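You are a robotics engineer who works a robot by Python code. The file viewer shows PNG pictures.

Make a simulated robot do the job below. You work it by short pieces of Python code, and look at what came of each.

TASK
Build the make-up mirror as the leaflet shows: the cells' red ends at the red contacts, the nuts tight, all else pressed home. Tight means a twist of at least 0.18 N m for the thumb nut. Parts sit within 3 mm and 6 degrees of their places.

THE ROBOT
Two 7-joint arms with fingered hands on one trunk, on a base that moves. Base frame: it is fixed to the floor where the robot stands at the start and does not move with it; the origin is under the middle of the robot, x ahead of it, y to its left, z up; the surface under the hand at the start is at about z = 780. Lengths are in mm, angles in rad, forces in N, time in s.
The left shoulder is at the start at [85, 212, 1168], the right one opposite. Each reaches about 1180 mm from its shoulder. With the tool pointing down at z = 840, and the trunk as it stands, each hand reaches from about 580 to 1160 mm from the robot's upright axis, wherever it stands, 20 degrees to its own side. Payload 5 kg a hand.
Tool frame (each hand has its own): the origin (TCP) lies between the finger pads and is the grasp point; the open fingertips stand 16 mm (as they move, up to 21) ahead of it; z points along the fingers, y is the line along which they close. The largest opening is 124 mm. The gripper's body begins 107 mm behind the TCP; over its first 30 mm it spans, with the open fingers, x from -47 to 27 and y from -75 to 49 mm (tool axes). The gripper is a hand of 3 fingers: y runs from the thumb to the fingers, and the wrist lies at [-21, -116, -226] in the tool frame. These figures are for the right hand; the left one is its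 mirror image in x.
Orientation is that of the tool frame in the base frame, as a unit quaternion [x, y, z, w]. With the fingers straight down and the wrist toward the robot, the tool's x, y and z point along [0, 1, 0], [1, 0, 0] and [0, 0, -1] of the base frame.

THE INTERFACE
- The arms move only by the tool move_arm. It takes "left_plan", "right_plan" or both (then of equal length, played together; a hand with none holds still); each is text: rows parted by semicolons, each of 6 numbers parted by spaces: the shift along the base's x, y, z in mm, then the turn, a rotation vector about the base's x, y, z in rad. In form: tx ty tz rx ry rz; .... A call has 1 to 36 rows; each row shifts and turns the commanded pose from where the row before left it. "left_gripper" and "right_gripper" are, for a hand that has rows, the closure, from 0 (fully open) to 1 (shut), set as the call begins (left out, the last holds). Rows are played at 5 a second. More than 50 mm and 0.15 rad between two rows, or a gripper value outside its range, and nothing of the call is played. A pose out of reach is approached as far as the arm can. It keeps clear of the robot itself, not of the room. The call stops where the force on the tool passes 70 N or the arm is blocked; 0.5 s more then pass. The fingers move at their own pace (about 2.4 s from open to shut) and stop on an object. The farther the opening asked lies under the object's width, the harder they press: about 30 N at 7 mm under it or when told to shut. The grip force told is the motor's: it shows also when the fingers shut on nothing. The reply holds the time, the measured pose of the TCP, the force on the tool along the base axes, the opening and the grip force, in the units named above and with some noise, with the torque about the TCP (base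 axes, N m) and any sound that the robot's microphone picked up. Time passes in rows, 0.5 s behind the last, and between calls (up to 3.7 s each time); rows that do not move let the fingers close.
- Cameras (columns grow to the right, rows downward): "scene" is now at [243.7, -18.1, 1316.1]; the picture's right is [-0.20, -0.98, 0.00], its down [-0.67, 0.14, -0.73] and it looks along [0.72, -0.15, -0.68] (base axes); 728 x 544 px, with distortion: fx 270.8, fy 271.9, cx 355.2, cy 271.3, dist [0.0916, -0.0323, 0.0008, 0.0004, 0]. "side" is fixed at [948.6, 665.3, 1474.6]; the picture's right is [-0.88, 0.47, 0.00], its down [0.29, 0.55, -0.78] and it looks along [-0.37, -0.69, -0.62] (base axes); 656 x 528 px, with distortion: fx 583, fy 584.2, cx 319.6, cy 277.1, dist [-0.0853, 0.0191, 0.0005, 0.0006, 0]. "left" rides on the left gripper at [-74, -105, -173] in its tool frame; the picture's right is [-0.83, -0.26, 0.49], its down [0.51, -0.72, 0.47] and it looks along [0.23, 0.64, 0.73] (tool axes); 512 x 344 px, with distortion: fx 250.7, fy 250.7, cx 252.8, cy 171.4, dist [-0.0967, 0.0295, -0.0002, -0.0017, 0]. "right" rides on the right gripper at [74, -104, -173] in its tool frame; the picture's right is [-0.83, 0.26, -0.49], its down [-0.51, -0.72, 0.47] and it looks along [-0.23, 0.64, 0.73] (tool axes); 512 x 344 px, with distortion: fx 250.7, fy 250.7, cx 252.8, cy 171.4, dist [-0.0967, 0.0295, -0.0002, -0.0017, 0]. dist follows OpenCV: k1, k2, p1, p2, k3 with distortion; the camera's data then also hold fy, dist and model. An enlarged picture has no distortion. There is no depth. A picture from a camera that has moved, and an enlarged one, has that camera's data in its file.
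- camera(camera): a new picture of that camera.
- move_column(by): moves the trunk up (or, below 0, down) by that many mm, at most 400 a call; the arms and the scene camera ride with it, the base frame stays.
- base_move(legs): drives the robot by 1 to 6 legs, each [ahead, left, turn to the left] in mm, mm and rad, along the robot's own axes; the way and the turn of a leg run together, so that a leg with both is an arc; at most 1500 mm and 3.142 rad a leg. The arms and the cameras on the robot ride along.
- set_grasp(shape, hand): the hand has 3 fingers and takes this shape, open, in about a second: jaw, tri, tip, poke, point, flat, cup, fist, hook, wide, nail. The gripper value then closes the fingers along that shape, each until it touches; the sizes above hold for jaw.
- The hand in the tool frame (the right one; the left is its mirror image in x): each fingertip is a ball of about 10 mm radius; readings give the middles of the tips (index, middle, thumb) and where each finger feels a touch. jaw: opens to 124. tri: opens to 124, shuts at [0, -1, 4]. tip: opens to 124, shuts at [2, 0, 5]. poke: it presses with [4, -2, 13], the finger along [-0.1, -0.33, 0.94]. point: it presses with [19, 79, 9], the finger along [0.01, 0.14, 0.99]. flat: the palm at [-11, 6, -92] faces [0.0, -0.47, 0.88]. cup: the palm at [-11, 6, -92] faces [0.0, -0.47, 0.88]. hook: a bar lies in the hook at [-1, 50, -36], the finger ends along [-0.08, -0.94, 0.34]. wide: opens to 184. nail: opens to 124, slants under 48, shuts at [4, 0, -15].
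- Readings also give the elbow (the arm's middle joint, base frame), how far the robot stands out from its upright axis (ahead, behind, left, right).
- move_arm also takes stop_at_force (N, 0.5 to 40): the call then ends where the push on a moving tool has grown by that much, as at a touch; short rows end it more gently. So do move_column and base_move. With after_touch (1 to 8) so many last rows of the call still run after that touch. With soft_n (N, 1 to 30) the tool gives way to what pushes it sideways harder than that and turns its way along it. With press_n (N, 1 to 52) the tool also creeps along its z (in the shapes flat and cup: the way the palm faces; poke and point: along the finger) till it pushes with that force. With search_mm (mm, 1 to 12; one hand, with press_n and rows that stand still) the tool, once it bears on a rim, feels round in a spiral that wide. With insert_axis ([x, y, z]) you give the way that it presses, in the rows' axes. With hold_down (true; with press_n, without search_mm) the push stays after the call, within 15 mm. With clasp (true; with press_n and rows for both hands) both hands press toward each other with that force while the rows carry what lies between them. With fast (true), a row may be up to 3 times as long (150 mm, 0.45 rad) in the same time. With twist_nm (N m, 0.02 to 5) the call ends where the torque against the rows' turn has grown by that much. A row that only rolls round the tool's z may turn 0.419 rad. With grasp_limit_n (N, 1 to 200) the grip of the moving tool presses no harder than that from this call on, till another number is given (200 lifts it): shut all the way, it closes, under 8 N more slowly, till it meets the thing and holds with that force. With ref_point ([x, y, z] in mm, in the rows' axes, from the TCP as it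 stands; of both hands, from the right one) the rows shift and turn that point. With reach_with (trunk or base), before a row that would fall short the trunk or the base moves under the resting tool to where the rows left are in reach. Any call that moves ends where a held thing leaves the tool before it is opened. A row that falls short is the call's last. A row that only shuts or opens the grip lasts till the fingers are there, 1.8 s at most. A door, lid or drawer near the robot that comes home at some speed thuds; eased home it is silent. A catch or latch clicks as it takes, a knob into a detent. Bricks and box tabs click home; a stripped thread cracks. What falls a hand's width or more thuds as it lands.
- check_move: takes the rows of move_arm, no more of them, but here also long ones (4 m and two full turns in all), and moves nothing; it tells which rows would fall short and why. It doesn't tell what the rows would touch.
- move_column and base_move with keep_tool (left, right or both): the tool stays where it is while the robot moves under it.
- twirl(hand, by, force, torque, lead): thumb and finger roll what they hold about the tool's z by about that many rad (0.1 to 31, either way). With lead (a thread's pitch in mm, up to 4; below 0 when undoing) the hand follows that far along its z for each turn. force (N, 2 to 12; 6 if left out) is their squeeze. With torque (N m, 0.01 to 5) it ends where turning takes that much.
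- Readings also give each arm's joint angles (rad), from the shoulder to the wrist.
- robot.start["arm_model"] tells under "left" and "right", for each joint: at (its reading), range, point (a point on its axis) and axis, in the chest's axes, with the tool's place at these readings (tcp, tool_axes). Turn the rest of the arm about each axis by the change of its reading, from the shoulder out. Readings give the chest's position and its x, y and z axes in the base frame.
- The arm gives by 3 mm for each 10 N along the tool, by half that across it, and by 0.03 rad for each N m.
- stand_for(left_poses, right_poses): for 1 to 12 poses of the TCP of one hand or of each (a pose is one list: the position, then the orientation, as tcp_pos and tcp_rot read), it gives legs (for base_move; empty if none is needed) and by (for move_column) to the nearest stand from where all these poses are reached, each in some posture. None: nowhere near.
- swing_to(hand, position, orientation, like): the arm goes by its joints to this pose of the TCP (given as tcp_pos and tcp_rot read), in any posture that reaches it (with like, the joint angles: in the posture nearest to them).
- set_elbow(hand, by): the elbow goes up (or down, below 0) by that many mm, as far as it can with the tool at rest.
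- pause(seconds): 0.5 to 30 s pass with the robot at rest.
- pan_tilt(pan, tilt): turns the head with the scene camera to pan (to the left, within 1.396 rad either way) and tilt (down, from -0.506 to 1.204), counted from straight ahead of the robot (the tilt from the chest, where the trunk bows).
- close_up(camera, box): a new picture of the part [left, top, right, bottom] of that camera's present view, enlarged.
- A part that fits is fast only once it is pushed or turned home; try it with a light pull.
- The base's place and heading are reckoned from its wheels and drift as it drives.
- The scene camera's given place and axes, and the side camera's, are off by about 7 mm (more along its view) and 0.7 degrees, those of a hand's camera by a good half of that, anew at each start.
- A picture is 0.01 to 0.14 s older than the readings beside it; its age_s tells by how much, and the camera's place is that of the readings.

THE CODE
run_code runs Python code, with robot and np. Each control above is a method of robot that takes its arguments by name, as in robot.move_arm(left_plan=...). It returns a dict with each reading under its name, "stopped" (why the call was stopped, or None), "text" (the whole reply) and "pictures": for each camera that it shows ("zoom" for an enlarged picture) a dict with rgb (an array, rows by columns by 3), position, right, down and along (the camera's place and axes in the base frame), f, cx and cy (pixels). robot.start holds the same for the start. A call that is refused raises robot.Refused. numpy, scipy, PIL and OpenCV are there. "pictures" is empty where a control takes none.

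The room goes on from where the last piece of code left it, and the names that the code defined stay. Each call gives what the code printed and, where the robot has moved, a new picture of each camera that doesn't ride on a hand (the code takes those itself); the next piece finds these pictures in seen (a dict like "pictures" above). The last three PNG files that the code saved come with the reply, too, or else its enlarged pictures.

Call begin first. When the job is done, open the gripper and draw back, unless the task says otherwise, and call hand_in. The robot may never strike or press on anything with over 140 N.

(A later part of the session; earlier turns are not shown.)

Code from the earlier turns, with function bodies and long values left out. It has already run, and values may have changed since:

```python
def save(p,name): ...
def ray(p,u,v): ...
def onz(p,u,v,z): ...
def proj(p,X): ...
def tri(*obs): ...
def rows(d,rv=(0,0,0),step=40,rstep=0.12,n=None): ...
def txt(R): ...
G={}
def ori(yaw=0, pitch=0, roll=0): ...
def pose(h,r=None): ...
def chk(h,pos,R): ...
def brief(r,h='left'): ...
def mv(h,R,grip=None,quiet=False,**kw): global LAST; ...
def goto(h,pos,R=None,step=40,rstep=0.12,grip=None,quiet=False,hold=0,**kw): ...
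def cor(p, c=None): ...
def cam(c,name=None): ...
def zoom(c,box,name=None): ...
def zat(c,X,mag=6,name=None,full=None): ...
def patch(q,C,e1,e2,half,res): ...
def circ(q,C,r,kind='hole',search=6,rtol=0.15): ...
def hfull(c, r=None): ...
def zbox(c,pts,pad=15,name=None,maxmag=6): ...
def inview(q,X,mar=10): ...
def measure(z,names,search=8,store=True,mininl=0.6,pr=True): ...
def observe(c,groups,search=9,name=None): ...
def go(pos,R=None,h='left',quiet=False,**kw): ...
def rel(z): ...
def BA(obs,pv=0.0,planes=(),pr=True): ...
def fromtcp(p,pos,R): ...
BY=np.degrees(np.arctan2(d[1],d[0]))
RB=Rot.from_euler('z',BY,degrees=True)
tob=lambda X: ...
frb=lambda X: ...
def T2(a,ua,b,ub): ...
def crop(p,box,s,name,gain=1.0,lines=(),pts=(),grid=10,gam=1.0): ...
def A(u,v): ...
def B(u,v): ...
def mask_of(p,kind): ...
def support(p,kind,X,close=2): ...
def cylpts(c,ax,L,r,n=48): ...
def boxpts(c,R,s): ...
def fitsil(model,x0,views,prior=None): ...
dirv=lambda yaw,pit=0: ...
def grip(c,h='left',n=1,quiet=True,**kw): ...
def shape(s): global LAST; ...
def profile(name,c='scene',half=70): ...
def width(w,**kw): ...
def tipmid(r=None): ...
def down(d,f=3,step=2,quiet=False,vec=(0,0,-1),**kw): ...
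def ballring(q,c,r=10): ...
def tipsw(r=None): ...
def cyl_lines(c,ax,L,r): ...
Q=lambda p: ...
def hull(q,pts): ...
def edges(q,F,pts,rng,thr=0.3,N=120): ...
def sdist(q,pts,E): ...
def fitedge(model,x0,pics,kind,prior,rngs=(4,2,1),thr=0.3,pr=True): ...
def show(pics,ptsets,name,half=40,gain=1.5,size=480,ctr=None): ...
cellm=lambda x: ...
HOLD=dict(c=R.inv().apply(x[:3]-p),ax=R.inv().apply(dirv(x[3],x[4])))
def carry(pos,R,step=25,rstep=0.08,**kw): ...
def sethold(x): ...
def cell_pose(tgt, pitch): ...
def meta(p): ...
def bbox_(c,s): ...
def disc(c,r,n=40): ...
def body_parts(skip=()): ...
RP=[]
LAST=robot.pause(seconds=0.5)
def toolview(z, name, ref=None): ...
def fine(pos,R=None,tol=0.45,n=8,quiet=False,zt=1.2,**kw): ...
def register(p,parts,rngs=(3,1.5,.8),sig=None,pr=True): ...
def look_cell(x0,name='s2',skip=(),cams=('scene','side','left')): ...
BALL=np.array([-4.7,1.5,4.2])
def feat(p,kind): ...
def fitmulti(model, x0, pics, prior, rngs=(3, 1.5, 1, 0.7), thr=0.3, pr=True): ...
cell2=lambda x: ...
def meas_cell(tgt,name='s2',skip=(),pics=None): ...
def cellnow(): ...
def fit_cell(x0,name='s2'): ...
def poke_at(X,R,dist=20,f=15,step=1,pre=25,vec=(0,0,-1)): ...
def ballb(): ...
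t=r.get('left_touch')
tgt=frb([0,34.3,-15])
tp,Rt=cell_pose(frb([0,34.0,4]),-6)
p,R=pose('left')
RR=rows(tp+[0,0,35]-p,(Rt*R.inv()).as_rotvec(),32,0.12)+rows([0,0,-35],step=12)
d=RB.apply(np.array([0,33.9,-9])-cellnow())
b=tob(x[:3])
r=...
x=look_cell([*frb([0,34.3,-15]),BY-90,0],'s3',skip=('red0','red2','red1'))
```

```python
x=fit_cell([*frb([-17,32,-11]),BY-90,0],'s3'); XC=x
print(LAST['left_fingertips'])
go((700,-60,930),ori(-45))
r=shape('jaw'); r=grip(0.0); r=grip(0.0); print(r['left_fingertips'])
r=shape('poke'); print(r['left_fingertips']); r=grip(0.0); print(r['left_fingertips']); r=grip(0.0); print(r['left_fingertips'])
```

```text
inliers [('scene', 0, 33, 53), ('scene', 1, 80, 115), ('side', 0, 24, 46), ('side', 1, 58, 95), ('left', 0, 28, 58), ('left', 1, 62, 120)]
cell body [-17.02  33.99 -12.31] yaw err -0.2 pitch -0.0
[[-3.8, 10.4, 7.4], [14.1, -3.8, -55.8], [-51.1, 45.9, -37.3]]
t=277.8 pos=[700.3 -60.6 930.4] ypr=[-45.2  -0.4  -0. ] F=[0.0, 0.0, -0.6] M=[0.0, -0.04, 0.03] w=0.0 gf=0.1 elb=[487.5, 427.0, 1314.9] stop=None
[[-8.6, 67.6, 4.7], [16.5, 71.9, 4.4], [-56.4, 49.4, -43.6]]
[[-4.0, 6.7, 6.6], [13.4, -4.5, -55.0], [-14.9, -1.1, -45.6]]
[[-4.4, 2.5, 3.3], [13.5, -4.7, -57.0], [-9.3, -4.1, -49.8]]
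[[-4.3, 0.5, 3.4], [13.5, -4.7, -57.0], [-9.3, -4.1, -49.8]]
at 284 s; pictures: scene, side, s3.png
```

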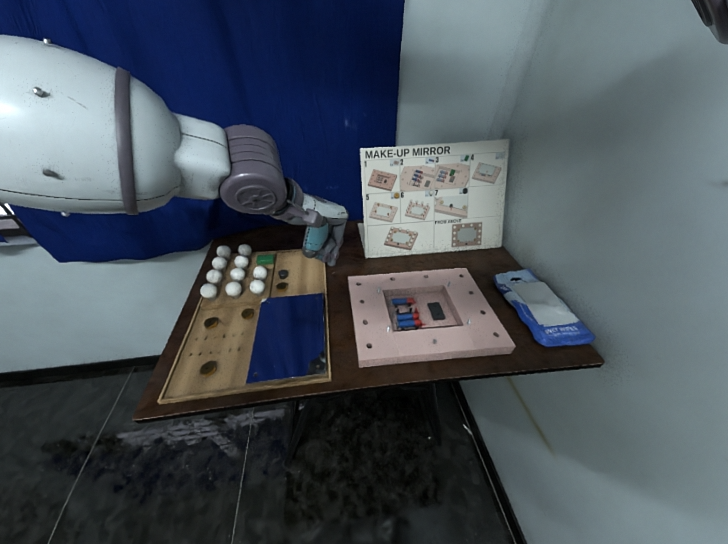

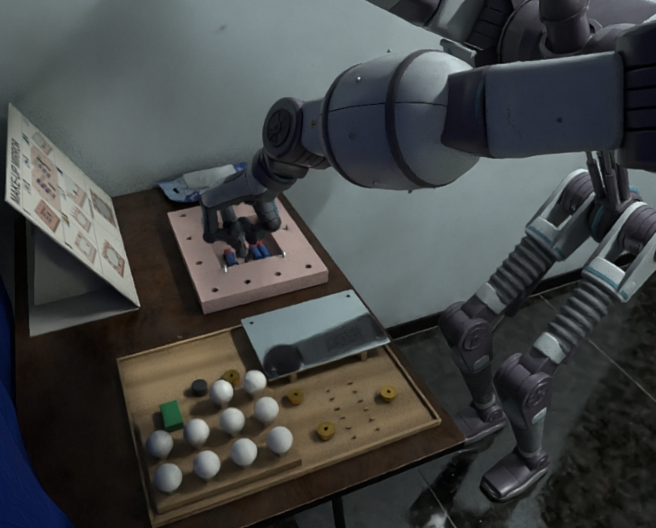

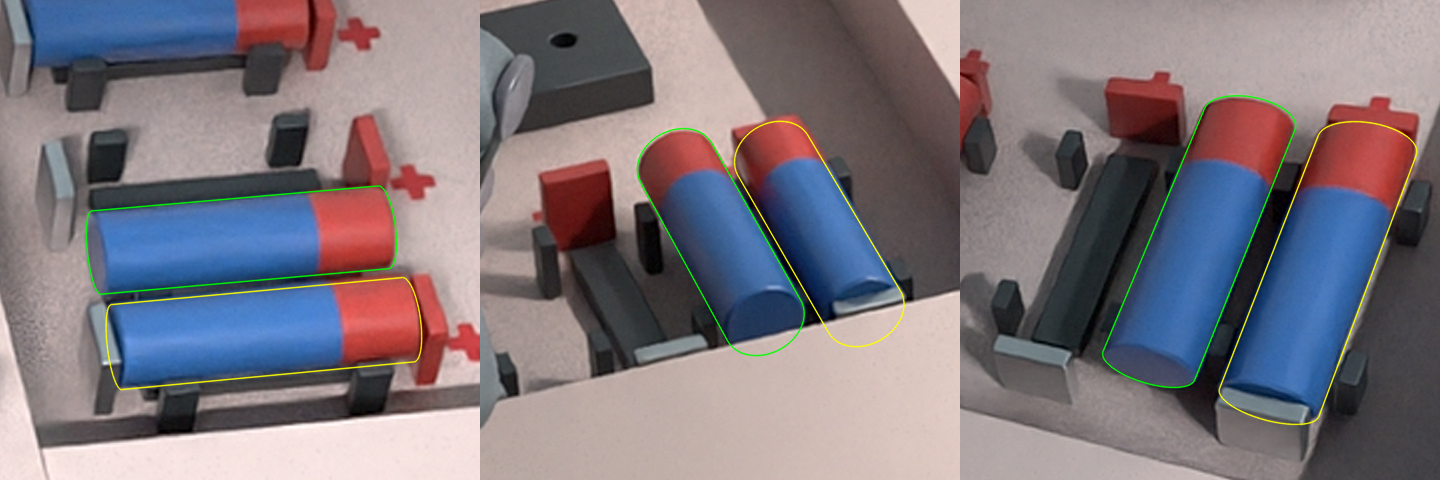

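```python
def shape_ok(s,c=0.0):
    ref={'poke':[[-4.5,1.5,4],[13,-4,-57],[-9,-4,-50]]}
    for k in range(3):
        r=shape(s); r=grip(c,grasp_limit_n=200); r=grip(c); t=np.array(r['left_fingertips'])
        ok=np.abs(t-ref[s]).max()<6 if s in ref else abs(t[2,0])<6 and t[2,1]<0
        if ok: return t
        print('shape not formed',t); shape('wide'); grip(0.0)
    raise RuntimeError('shape')
Rr=ori(BY-90,12)
tp=frb([-27.5,34,12])-Rr.apply(BALL); print(chk('left',tp,Rr))
fine(tp+[0,0,40],Rr,tol=2); fine(tp,Rr,tol=.6); ballb()
down(14,1.8,1); ballb()
SCN=[cam('scene')]
z=[zbox(c,[frb([-17,34,-5])],45) for c in ('scene','side','left')]
show(z,[cellm(XC),np.vstack([ballring(cor(z[0]),tipsw()[0])])],'s3',40)
```

```text
every row is in reach
left fingertips at the last pose, as now bent (base frame): [[604.0, -221.0, 820.0], [623.0, -204.0, 878.0], [601.0, -205.0, 871.0]]
it 2 err [-0.  -0.8 -1.1] t=287.6 pos=[ 608.7 -220.7  864.8] ypr=[-95.8 -11.8   0.1] F=[-0.2, 0.1, 0.1] M=[-0.02, 0.01, 0.01] w=0.0 gf=0.1 elb=[540.9, 355.4, 1163.1] stop=None
it 2 err [-0.2  0.1  0.4] t=288.8 pos=[ 608.5 -219.8  826.3] ypr=[-95.6 -11.8  -0.1] F=[-0.6, 1.1, 0.0] M=[0.0, 0.0, -0.03] w=0.0 gf=0.1 elb=[544.8, 350.1, 1138.8] stop=None
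ball bottom (body) [-27.3  35.2   3. ]
t=291.9 pos=[ 608.1 -218.8  816.4] ypr=[-95.6 -11.8  -0.1] F=[0.1, -0.2, 0.0] M=[0.0, -0.02, 0.01] w=0.0 gf=0.1 elb=[541.9, 347.7, 1134.2] stop=stopped in row 13 (left hand): the force on the tool changed by as much as was asked; the commanded pose now lies on the row's line, as far along as the tool got
   left_touch: [[-8.3, 5.5, 15.8], -, -]
   stopped in row 13 (left hand): the force on the tool changed by as much as was asked; the commanded pose now lies on the row's line, as far along as the tool got
ball bottom (body) [-27.8  36.2  -6.9]
at 292 s; pictures: scene, side, s3.png
```

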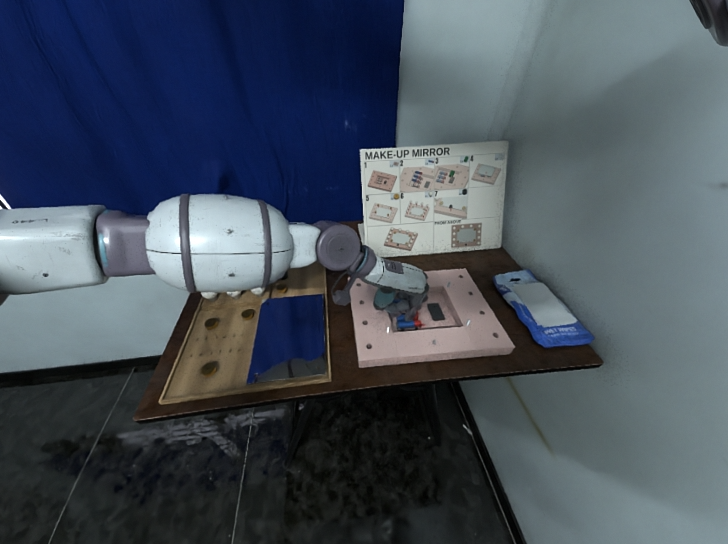

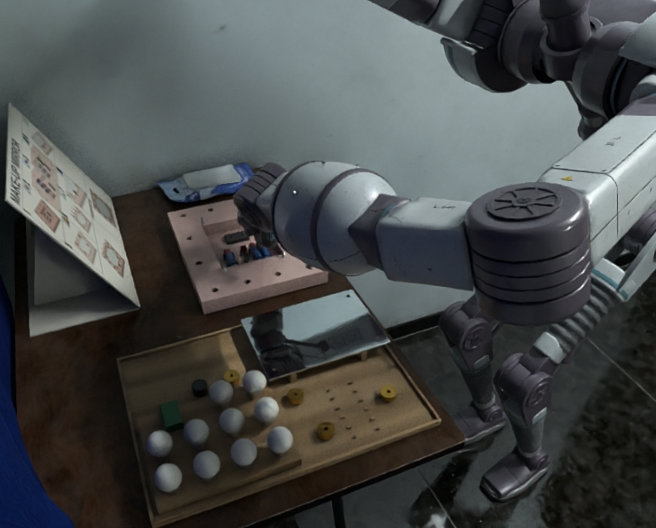

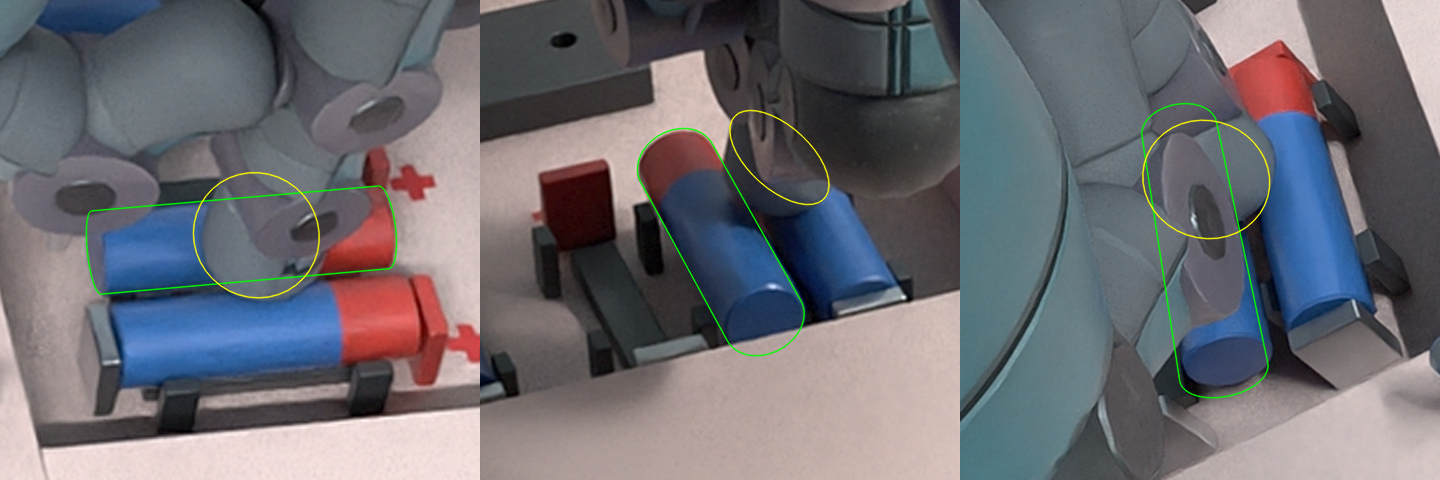

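```python
path=[(1.5,0),(1.5,0.5),(2,1.7),(2,1.5),(2,1.1),(2,0.7),(2,0.3),(2,0),(2,-0.2),(2,-0.3)]
r=mv('left',[list(RB.apply([a,0,b]))+[0,0,0] for a,b in path],stop_at_force=7); ballb()
z=[zbox(c,[frb([-10,34,-5])],45) for c in ('scene','side','left')]
show(z,[cellm(XC),cellm([*frb([0,34.2,-8]),BY-90,0])],'s3',40)
```

```text
t=294.2 pos=[ 626.1 -220.2  820.6] ypr=[-95.6 -11.8  -0.1] F=[0.1, 0.2, 0.3] M=[0.02, 0.0, -0.01] w=0.0 gf=0.0 elb=[541.5, 347.2, 1125.5] stop=None
ball bottom (body) [-11.5  36.6  -3. ]
at 294 s; pictures: scene, side, s3.png
```

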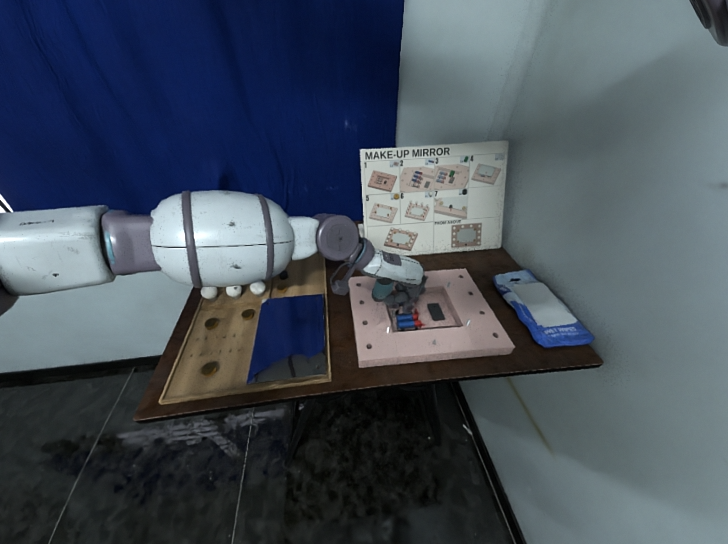

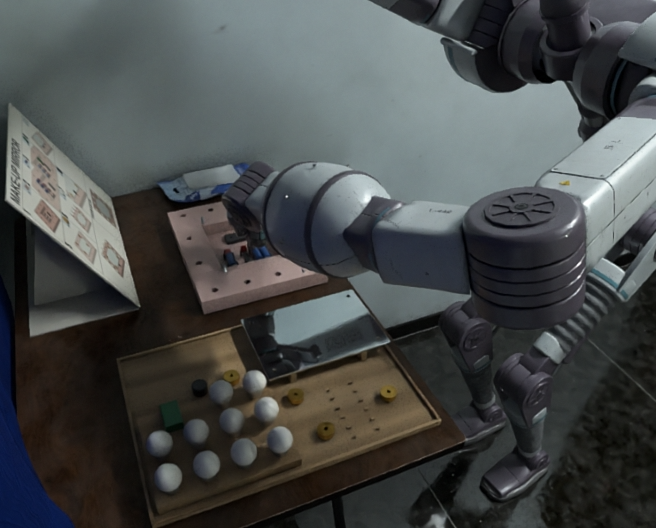

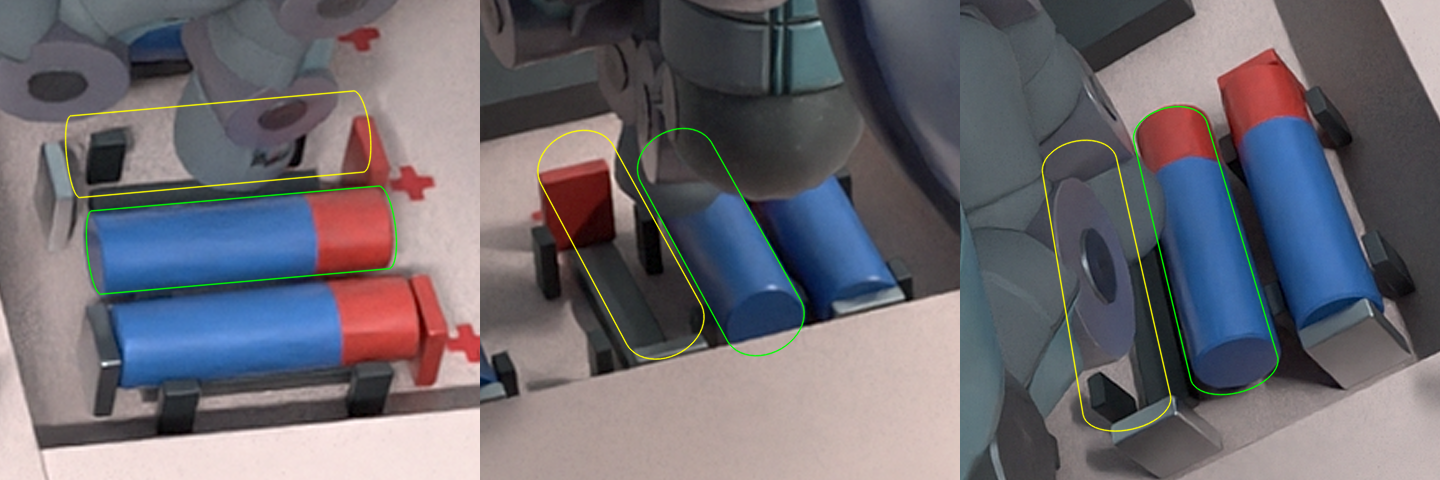

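```python
mv('left',rows([0,0,6],n=1),quiet=True)
fine(frb([-27,35,10])-Rr.apply(BALL),Rr,tol=.6); ballb()
down(10,1.8,.7); ballb()
def st(r):
    p,Rc=pose('left'); b=tob(p+Rc.apply(np.array(r['left_fingertips'][0]))); print('ball',b.round(1),'F',RB.inv().apply(r['left_ft_force']).round(1),r.get('left_touch'),r['left_fingertips'][0],r['stopped'] and 'stop')
for i in range(5):
    r=mv('left',[list(RB.apply([1.3,0,0]))+[0,0,0],[0]*6,[0]*6],quiet=True); st(r)
    if np.linalg.norm(r['left_ft_force'])>3.5: break
z=[zbox(c,[frb([-10,34,-5])],45) for c in ('scene','side','left')]
show(z,[cellm(XC),cellm([*frb([0,34.2,-8]),BY-90,0])],'s3',40)
```

```text
it 5 err [-0.4  0.1 -0.3] t=297.9 pos=[ 608.9 -218.8  823.6] ypr=[-95.8 -11.9   0.3] F=[-0.2, 0.2, -0.1] M=[0.02, 0.0, -0.02] w=0.0 gf=0.1 elb=[539.7, 354.7, 1136.3] stop=None
ball bottom (body) [-28.7  36.3  -0.1]
t=301.1 pos=[ 609.7 -218.4  816.7] ypr=[-95.8 -11.9   0.3] F=[-0.8, 0.1, -0.2] M=[0.02, -0.01, -0.01] w=0.0 gf=0.0 elb=[541.2, 353.0, 1130.5] stop=stopped in row 14 (left hand): the force on the tool changed by as much as was asked; the commanded pose now lies on the row's line, as far along as the tool got
   left_touch: [[2.6, 5.2, 13.1], -, -]
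   stopped in row 14 (left hand): the force on the tool changed by as much as was asked; the commanded pose now lies on the row's line, as far along as the tool got
ball bottom (body) [-28.   36.8  -7. ]
ball [-28.1  35.3   4.4] F [ 0.3 -0.3  0.2] [[2.7, 5.2, 12.6], None, None] [-6.0, 0.4, 3.7] None
ball [-25.7  36.9   3.5] F [ 0.7 -0.   0. ] [[2.8, 4.9, 12.8], None, None] [-6.0, 0.4, 3.7] None
ball [-25.5  36.1   3.8] F [-1.5 -0.3  2.1] [[1.0, 5.2, 13.8], None, None] [-6.0, 0.4, 3.7] None
ball [-23.4  37.7   4.2] F [ 0.4 -0.7  0.8] [[-1.2, 4.7, 13.5], None, None] [-6.0, 0.4, 3.7] None
ball [-22.   36.9   4.2] F [-1.8  0.4  3.2] [[-1.9, 4.1, 14.2], None, None] [-6.0, 0.4, 3.7] None
at 305 s; pictures: scene, side, s3.png
```

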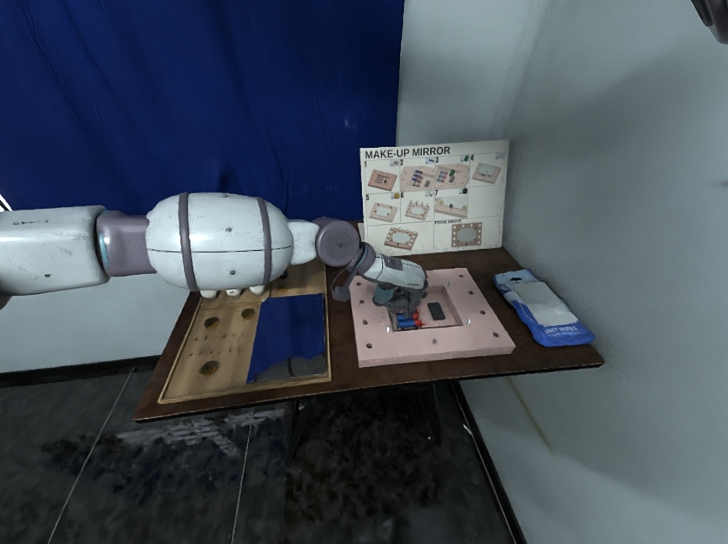

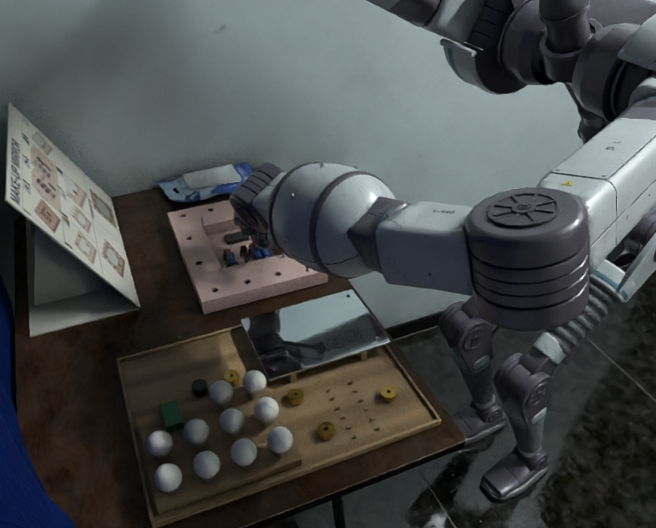

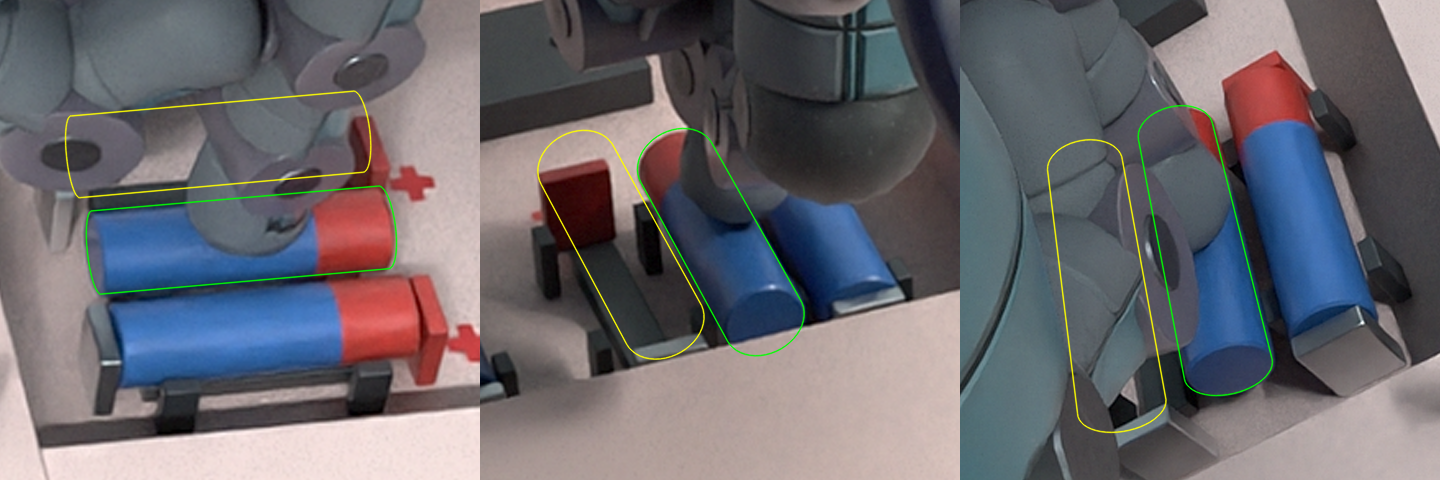

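```python
mv('left',rows([0,0,50],step=12),quiet=True)
go((640,-180,900),ori(BY,0))
t=shape_ok('tip',0.7); print(t)
Rr=ori(BY,6); TH_=t[2]
def stt(r=None):
    r=r or LAST; p,Rc=pose('left',r); b=tob(p+Rc.apply(np.array(r['left_fingertips'][2]))); print('thumb',b.round(1),'F',RB.inv().apply(r['left_ft_force']).round(1),r.get('left_touch'),r['left_fingertips'][2],r['stopped'] and 'stop'); return b
tp=frb([-26.5,34,12])-Rr.apply(TH_)
fine(tp+[0,0,25],Rr,tol=2); fine(tp,Rr,tol=.6); stt()
down(14,2,.8,quiet=True); stt()
SCN=[cam('scene')]
z=[zbox(c,[frb([-10,34,-5])],45) for c in ('scene','side','left')]
show(z,[cellm(XC),cellm([*frb([0,34.2,-8]),BY-90,0])],'s3',40)
```

```text
t=310.2 pos=[ 640.5 -179.5  899.3] ypr=[-5.6 -0.2  0.1] F=[-0.5, 0.4, -0.9] M=[-0.02, 0.01, -0.04] w=0.0 gf=0.1 elb=[555.5, 280.5, 1233.4] stop=None
[[ -1.   28.5   5.7]
 [ 12.2  -3.8 -56.7]
 [  0.3 -30.4   4.2]]
it 2 err [-0.5  0.7  0.4] t=315.7 pos=[ 633.9 -224.5  854.9] ypr=[-5.5 -6.2 -0. ] F=[0.4, -0.2, 0.6] M=[-0.02, 0.01, 0.0] w=35.9 gf=0.2 elb=[561.3, 226.8, 1203.5] stop=None
it 1 err [-0.2  0.2  0.1] t=316.8 pos=[ 634.2 -225.   829.6] ypr=[-5.8 -5.9 -0.1] F=[-0.4, -0.8, -0.1] M=[0.0, 0.0, 0.04] w=35.9 gf=0.0 elb=[562.5, 226.9, 1180.6] stop=None
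thumb [-26.7  34.1  12.2] F [-0.3 -0.8 -0.1] None [0.3, -30.4, 4.2] None
t=320.5 pos=[ 634.3 -224.8  821.2] ypr=[-5.8 -5.9 -0.3] F=[0.3, 0.3, 0.9] M=[-0.02, -0.01, -0.01] w=36.6 gf=0.1 elb=[565.5, 224.0, 1174.6] stop=stopped in row 16 (left hand): the force on the tool changed by as much as was asked; the commanded pose now lies on the row's line, as far along as the tool got
   left_touch: [-, -, [-2.9, -29.7, 14.2]]
   stopped in row 16 (left hand): the force on the tool changed by as much as was asked; the commanded pose now lies on the row's line, as far along as the tool got
thumb [-24.8  33.7   4.8] F [0.3 0.3 0.9] [None, None, [-2.9, -29.7, 14.2]] [-0.3, -28.4, 3.4] stop
at 320 s; pictures: scene, side, s3.png
```

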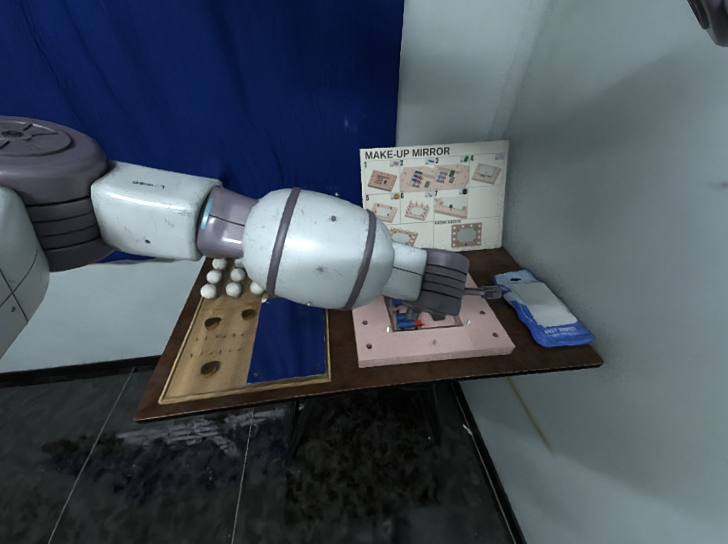

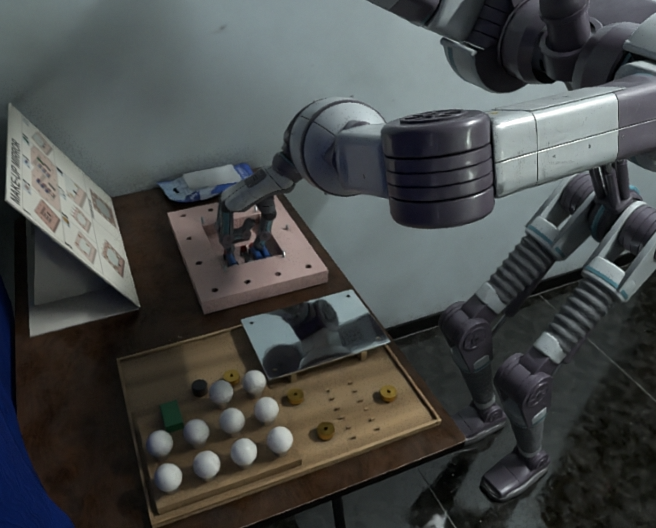

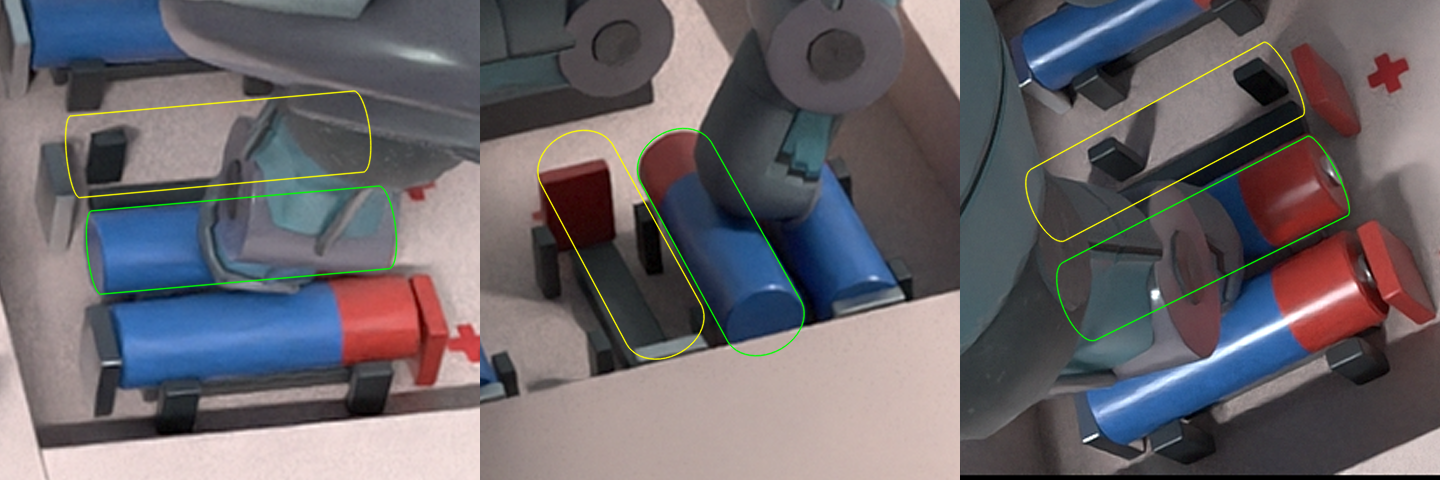

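```python
r=mv('left',[[0]*6]*3,quiet=True,press_n=3); stt()
r=mv('left',[list(RB.apply([0.8,0,0.4]))+[0,0,0]]*9,quiet=True,press_n=3); stt()
z=[zbox(c,[frb([-10,34,-5])],45) for c in ('scene','side','left')]
show(z,[cellm(XC),cellm([*frb([0,34.2,-8]),BY-90,0])],'s3',40)
```

```text
thumb [-24.5  32.4   2.9] F [1.  0.2 3.2] [None, None, [-3.3, -29.7, 13.8]] [-0.2, -28.8, 3.2] None
thumb [-21.3  32.4   4.6] F [-4.2  0.9  2.2] [None, None, [4.5, -32.6, 14.3]] [0.1, -31.7, 3.9] None
at 324 s; pictures: scene, side, s3.png
```

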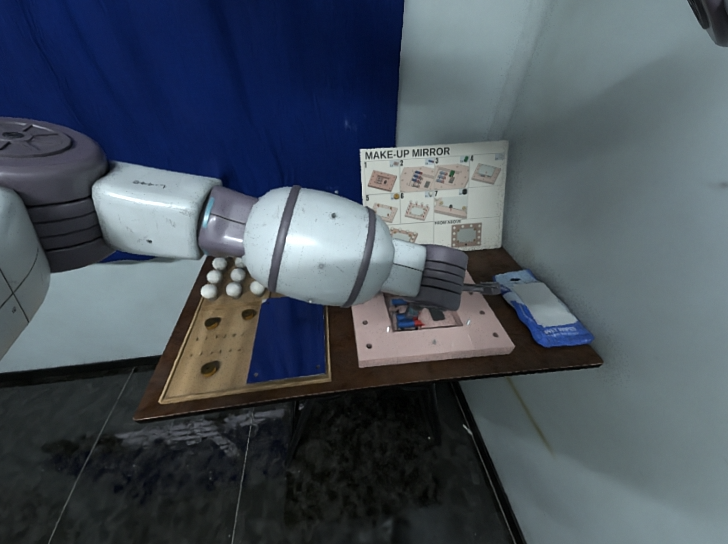

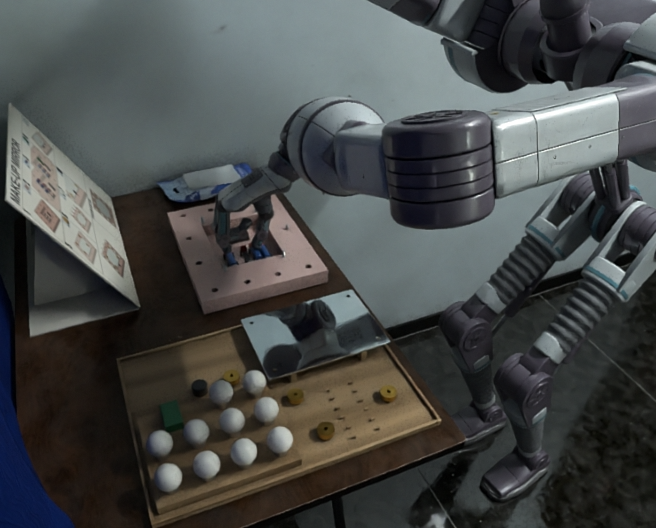

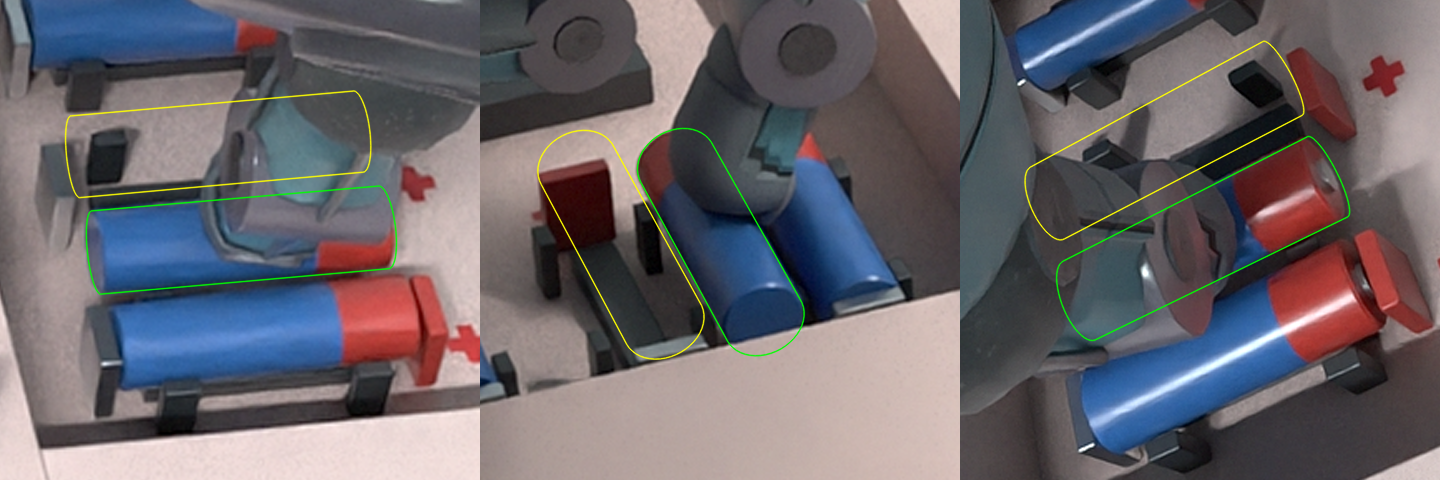

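```python
for i in range(4):
    r=mv('left',[list(RB.apply([0.7,0,0.5]))+[0,0,0]]*2+[[0]*6]*2,quiet=True); stt()
    if np.linalg.norm(r['left_ft_force'])>9: break
z=[zbox(c,[frb([-10,34,-5])],45) for c in ('scene','side','left')]
show(z,[cellm(XC),cellm([*frb([0,34.2,-8]),BY-90,0])],'s3',40)
```

```text
thumb [-19.7  32.7   7.1] F [-3.8  0.   3.2] [None, None, [5.6, -33.3, 14.7]] [-0.1, -30.2, 3.4] None
thumb [-18.2  32.3   9. ] F [-4.7  0.2  5.7] [None, None, [6.3, -32.1, 14.3]] [0.3, -29.3, 3.0] None
thumb [-3.9 33.8 13.4] F [-0.3  2.2  8.7] [None, None, [-6.0, -24.7, 15.2]] [-0.4, -19.4, 2.1] None
thumb [-15.2  31.3   8.3] F [-3.7  0.2  2.8] [None, None, [-5.4, -35.4, 16.5]] [0.2, -30.7, 4.4] None
at 331 s; pictures: scene, side, s3.png
```

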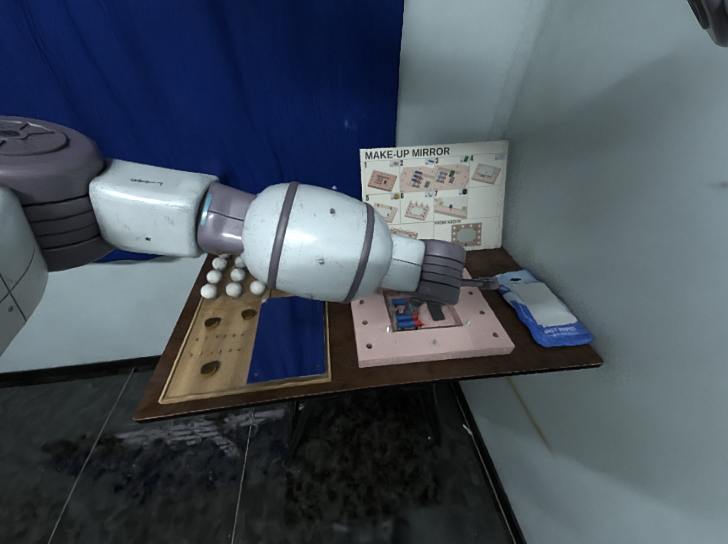

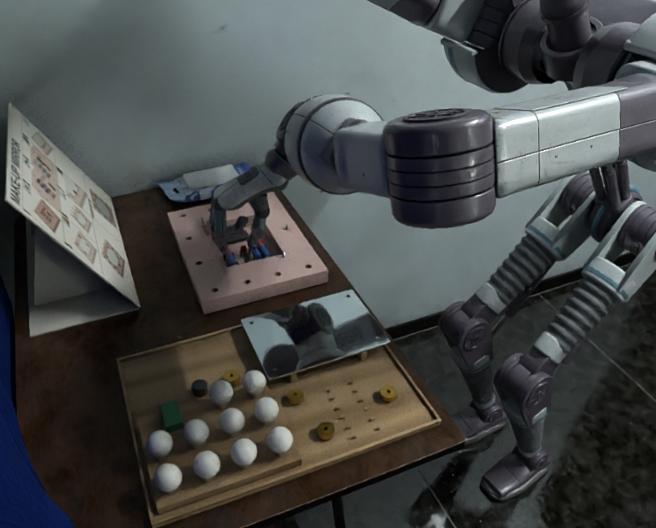

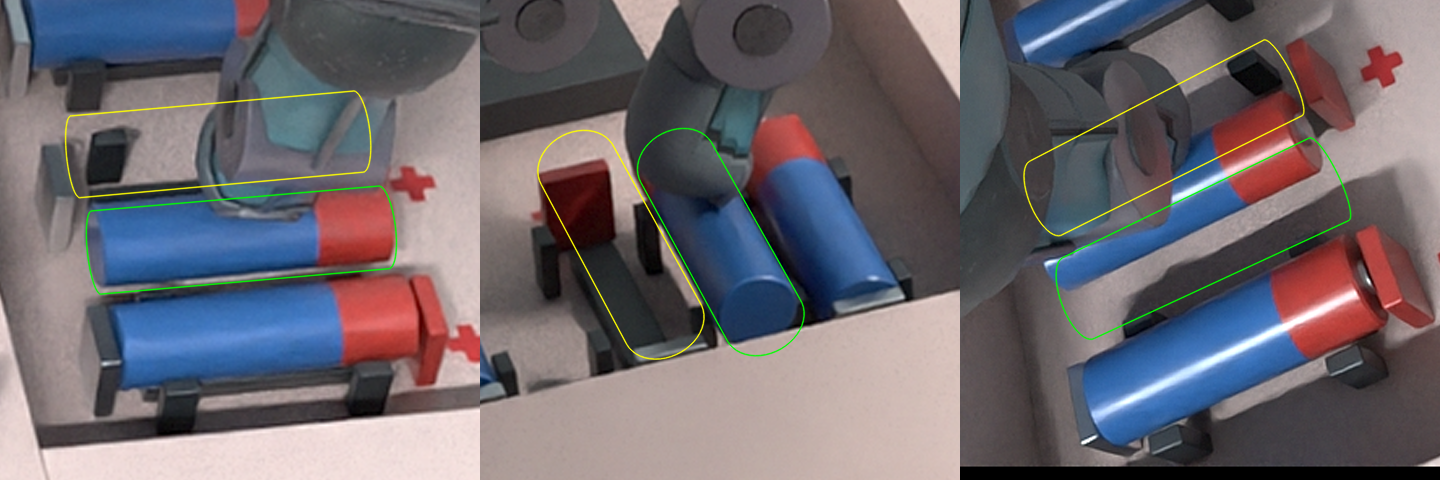

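```python
for a,b in [(1.6,1.2),(1.6,0.9),(1.6,0.7),(1.6,0.4),(1.6,0.2),(1.6,0)]:
    r=mv('left',[list(RB.apply([a/2,0,b/2]))+[0,0,0]]*2,quiet=True); stt()
    if np.linalg.norm(r['left_ft_force'])>10: break
z=[zbox(c,[frb([-10,34,-5])],45) for c in ('scene','side','left')]
show(z,[cellm(XC),cellm([*frb([0,34.2,-8]),BY-90,0])],'s3',40)
```

```text
thumb [-10.3  33.1  10.2] F [ 1.2 -0.2  0.4] None [-0.5, -29.8, 3.7] None
thumb [-8.8 32.8  9. ] F [-0.3 -0.1  0.4] None [0.1, -29.0, 3.4] None
thumb [-7.6 33.7  9.8] F [ 1.  -0.4 -0.3] None [0.1, -29.0, 3.4] None
thumb [-6.  32.2 11.3] F [ 1.  -0.1  0.1] None [0.1, -29.0, 3.4] None
thumb [-5.2 32.3 11.7] F [-0.1  1.  -0.3] None [0.1, -29.0, 3.4] None
thumb [-2.2 33.4 12.3] F [ 0.  -0.1  0.2] None [0.1, -29.0, 3.4] None
at 335 s; pictures: scene, side, s3.png
```

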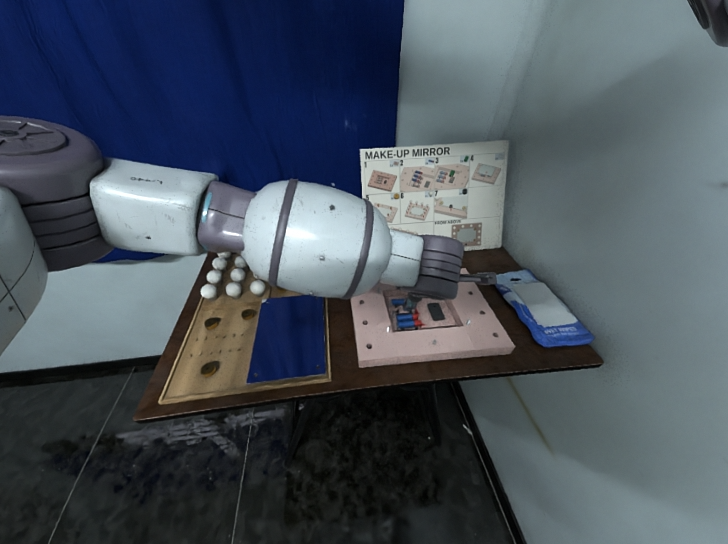

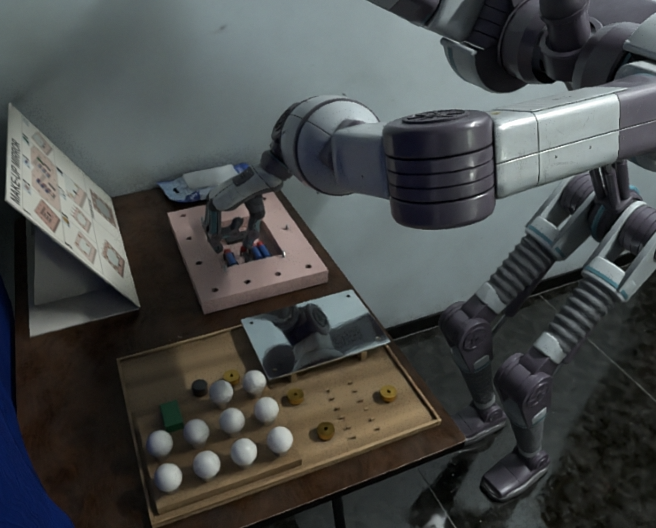

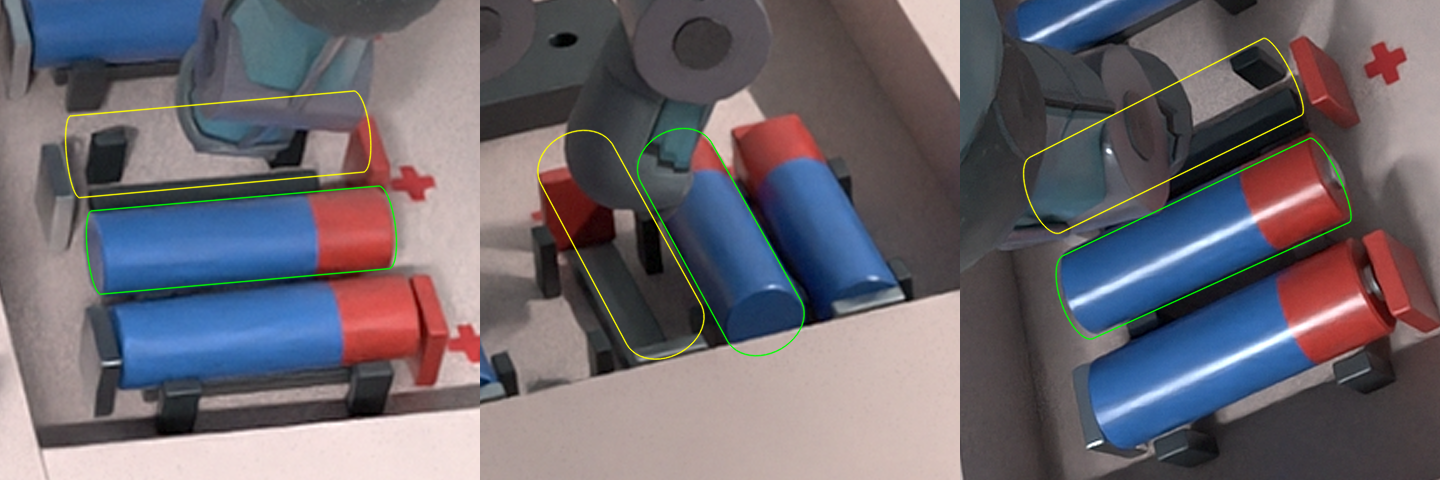

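```python
mv('left',rows([0,0,4],n=1),quiet=True)
TH_=np.array(LAST['left_fingertips'][2]); tp=frb([-27,34,13])-Rr.apply(TH_)
fine(tp,Rr,tol=.6); stt()
down(14,2.5,.8,quiet=True); b=stt()
way=np.array([[b[0],b[2]],[b[0]+1,min(b[2],3)-1],[-20,3.5],[-15,6.5],[-10,8.5],[-4,9.3],[1,9.5]]); RR=[]
for a,c in zip(way[:-1],way[1:]): RR+=rows(RB.apply([c[0]-a[0],0,c[1]-a[1]]),step=1.1)
print(len(RR))
r=mv('left',RR[:36],quiet=True,stop_at_force=16); stt()
z=[zbox(c,[frb([-10,34,-5])],45) for c in ('scene','side','left')]
show(z,[cellm(XC),cellm([*frb([0,34.2,-8]),BY-90,0])],'s3',40)
```

```text
it 3 err [-0.3 -0.2  0.7] t=337.3 pos=[ 632.3 -225.   830.2] ypr=[-5.8 -5.9 -0.1] F=[-0.1, 0.3, 0.0] M=[0.02, -0.01, 0.0] w=35.8 gf=0.0 elb=[561.8, 226.9, 1176.4] stop=None
thumb [-27.3  33.8  13.7] F [-0.1  0.3  0. ] None [0.1, -29.0, 3.4] None
t=340.8 pos=[ 633.4 -223.4  820.9] ypr=[-5.8 -5.9 -0.2] F=[1.3, -0.3, 0.9] M=[-0.01, 0.01, 0.02] w=38.3 gf=0.1 elb=[561.7, 227.6, 1172.5] stop=stopped in row 15 (left hand): the force on the tool changed by as much as was asked; the commanded pose now lies on the row's line, as far along as the tool got
   left_touch: [-, -, [-5.2, -33.4, 14.0]]
   stopped in row 15 (left hand): the force on the tool changed by as much as was asked; the commanded pose now lies on the row's line, as far along as the tool got
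thumb [-27.1  35.4   5.9] F [ 1.3 -0.2  0.9] [None, None, [-5.2, -33.4, 14.0]] [0.0, -29.6, 1.9] stop
32
t=346.2 pos=[ 645.8 -227.2  827.3] ypr=[-5.8 -5.  -0.2] F=[0.7, -0.8, 6.1] M=[0.01, 0.1, 0.02] w=33.8 gf=0.0 elb=[566.8, 227.8, 1174.7] stop=stopped in row 25 (left hand): the force on the tool changed by as much as was asked; the commanded pose now lies on the row's line, as far along as the tool got
   left_touch: [-, -, [-5.8, -25.5, 14.4]]
   stopped in row 25 (left hand): the force on the tool changed by as much as was asked; the commanded pose now lies on the row's line, as far along as the tool got
thumb [-6.3 31.6 13.7] F [ 0.8 -0.7  6.1] [None, None, [-5.8, -25.5, 14.4]] [-1.2, -21.3, 1.6] stop
at 347 s; pictures: scene, side, s3.png
```

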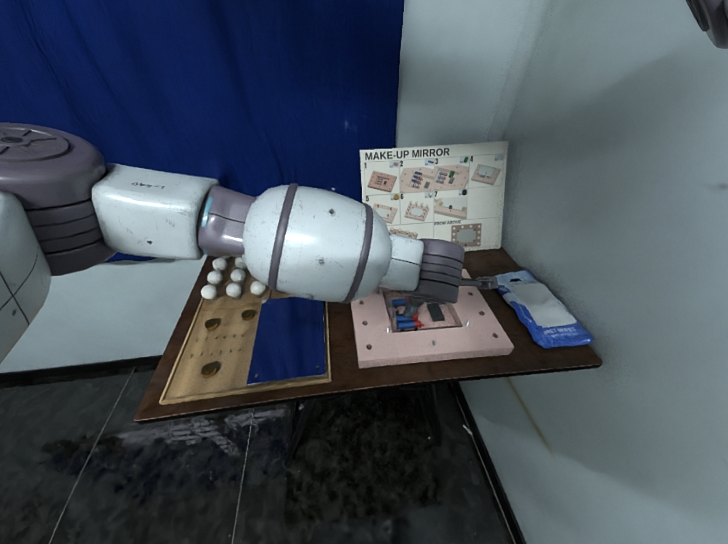

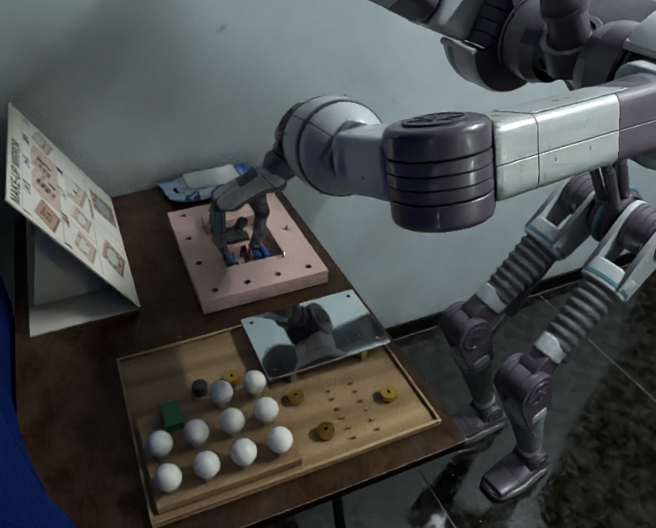

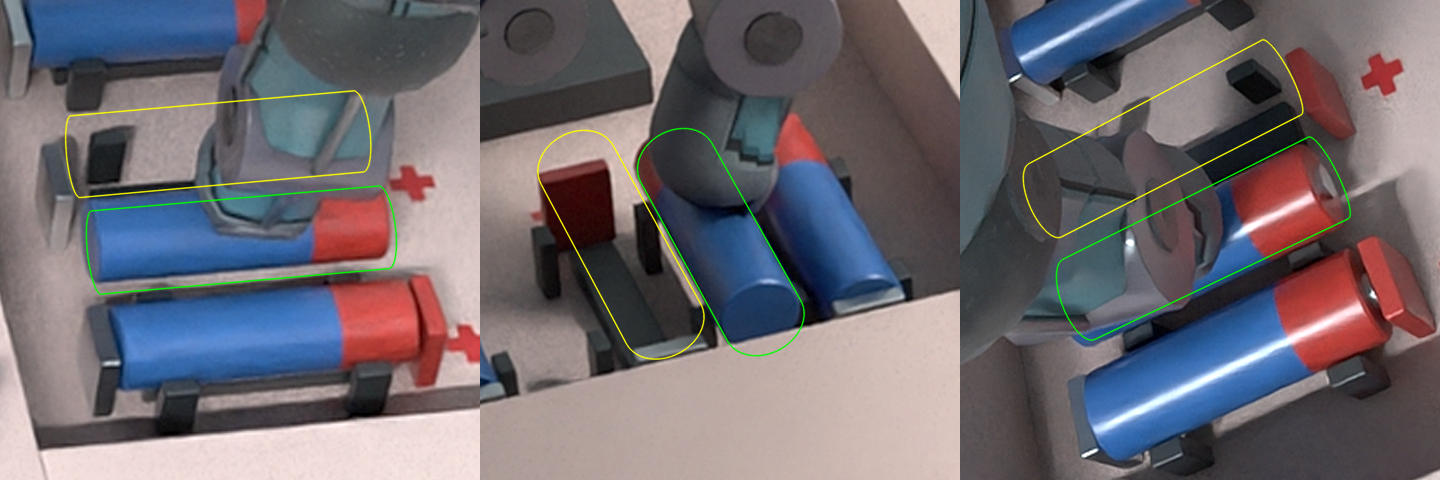

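```python
LAST=robot.pause(seconds=1); brief(LAST); stt()
z=[zbox(c,[frb([-10,34,-5]),G['sockF'],G['hL4'],G['hT1']],25) for c in ('scene','side')]+[zbox('left',[frb([-10,34,-5])],45)]
RP[:]=[register(a,body_parts(('red0','red2'))) for a in z]
x=fit_cell([*frb([-15,34,-10]),BY-90,0],'s3')
```

```text
t=347.7 pos=[ 647.1 -226.7  825.5] ypr=[-5.8 -5.  -0.2] F=[-0.3, -0.5, -0.1] M=[-0.01, -0.02, 0.01] w=36.4 gf=0.1 elb=[560.8, 228.7, 1174.9] stop=None
thumb [-12.2  33.7   8.8] F [-0.2 -0.5 -0.1] None [0.3, -28.7, 4.1] None
   reg scene [-0.   -0.06 -0.01  0.85  0.09 -0.31] inl 181 / 188
   reg side [-0.05  0.08 -0.01 -0.59  0.22 -0.1 ] inl 350 / 390
   reg left [-0.85  0.75  0.27  0.24 -0.07  0.4 ] inl 52 / 64
   inliers [('scene', 0, 33, 51), ('scene', 1, 74, 105), ('side', 0, 13, 23), ('side', 1, 38, 68), ('left', 0, 25, 39), ('left', 1, 44, 57)]
cell body [-17.1   34.75 -12.23] yaw err -0.6 pitch 2.0
at 348 s; pictures: scene, side, s3.png
```

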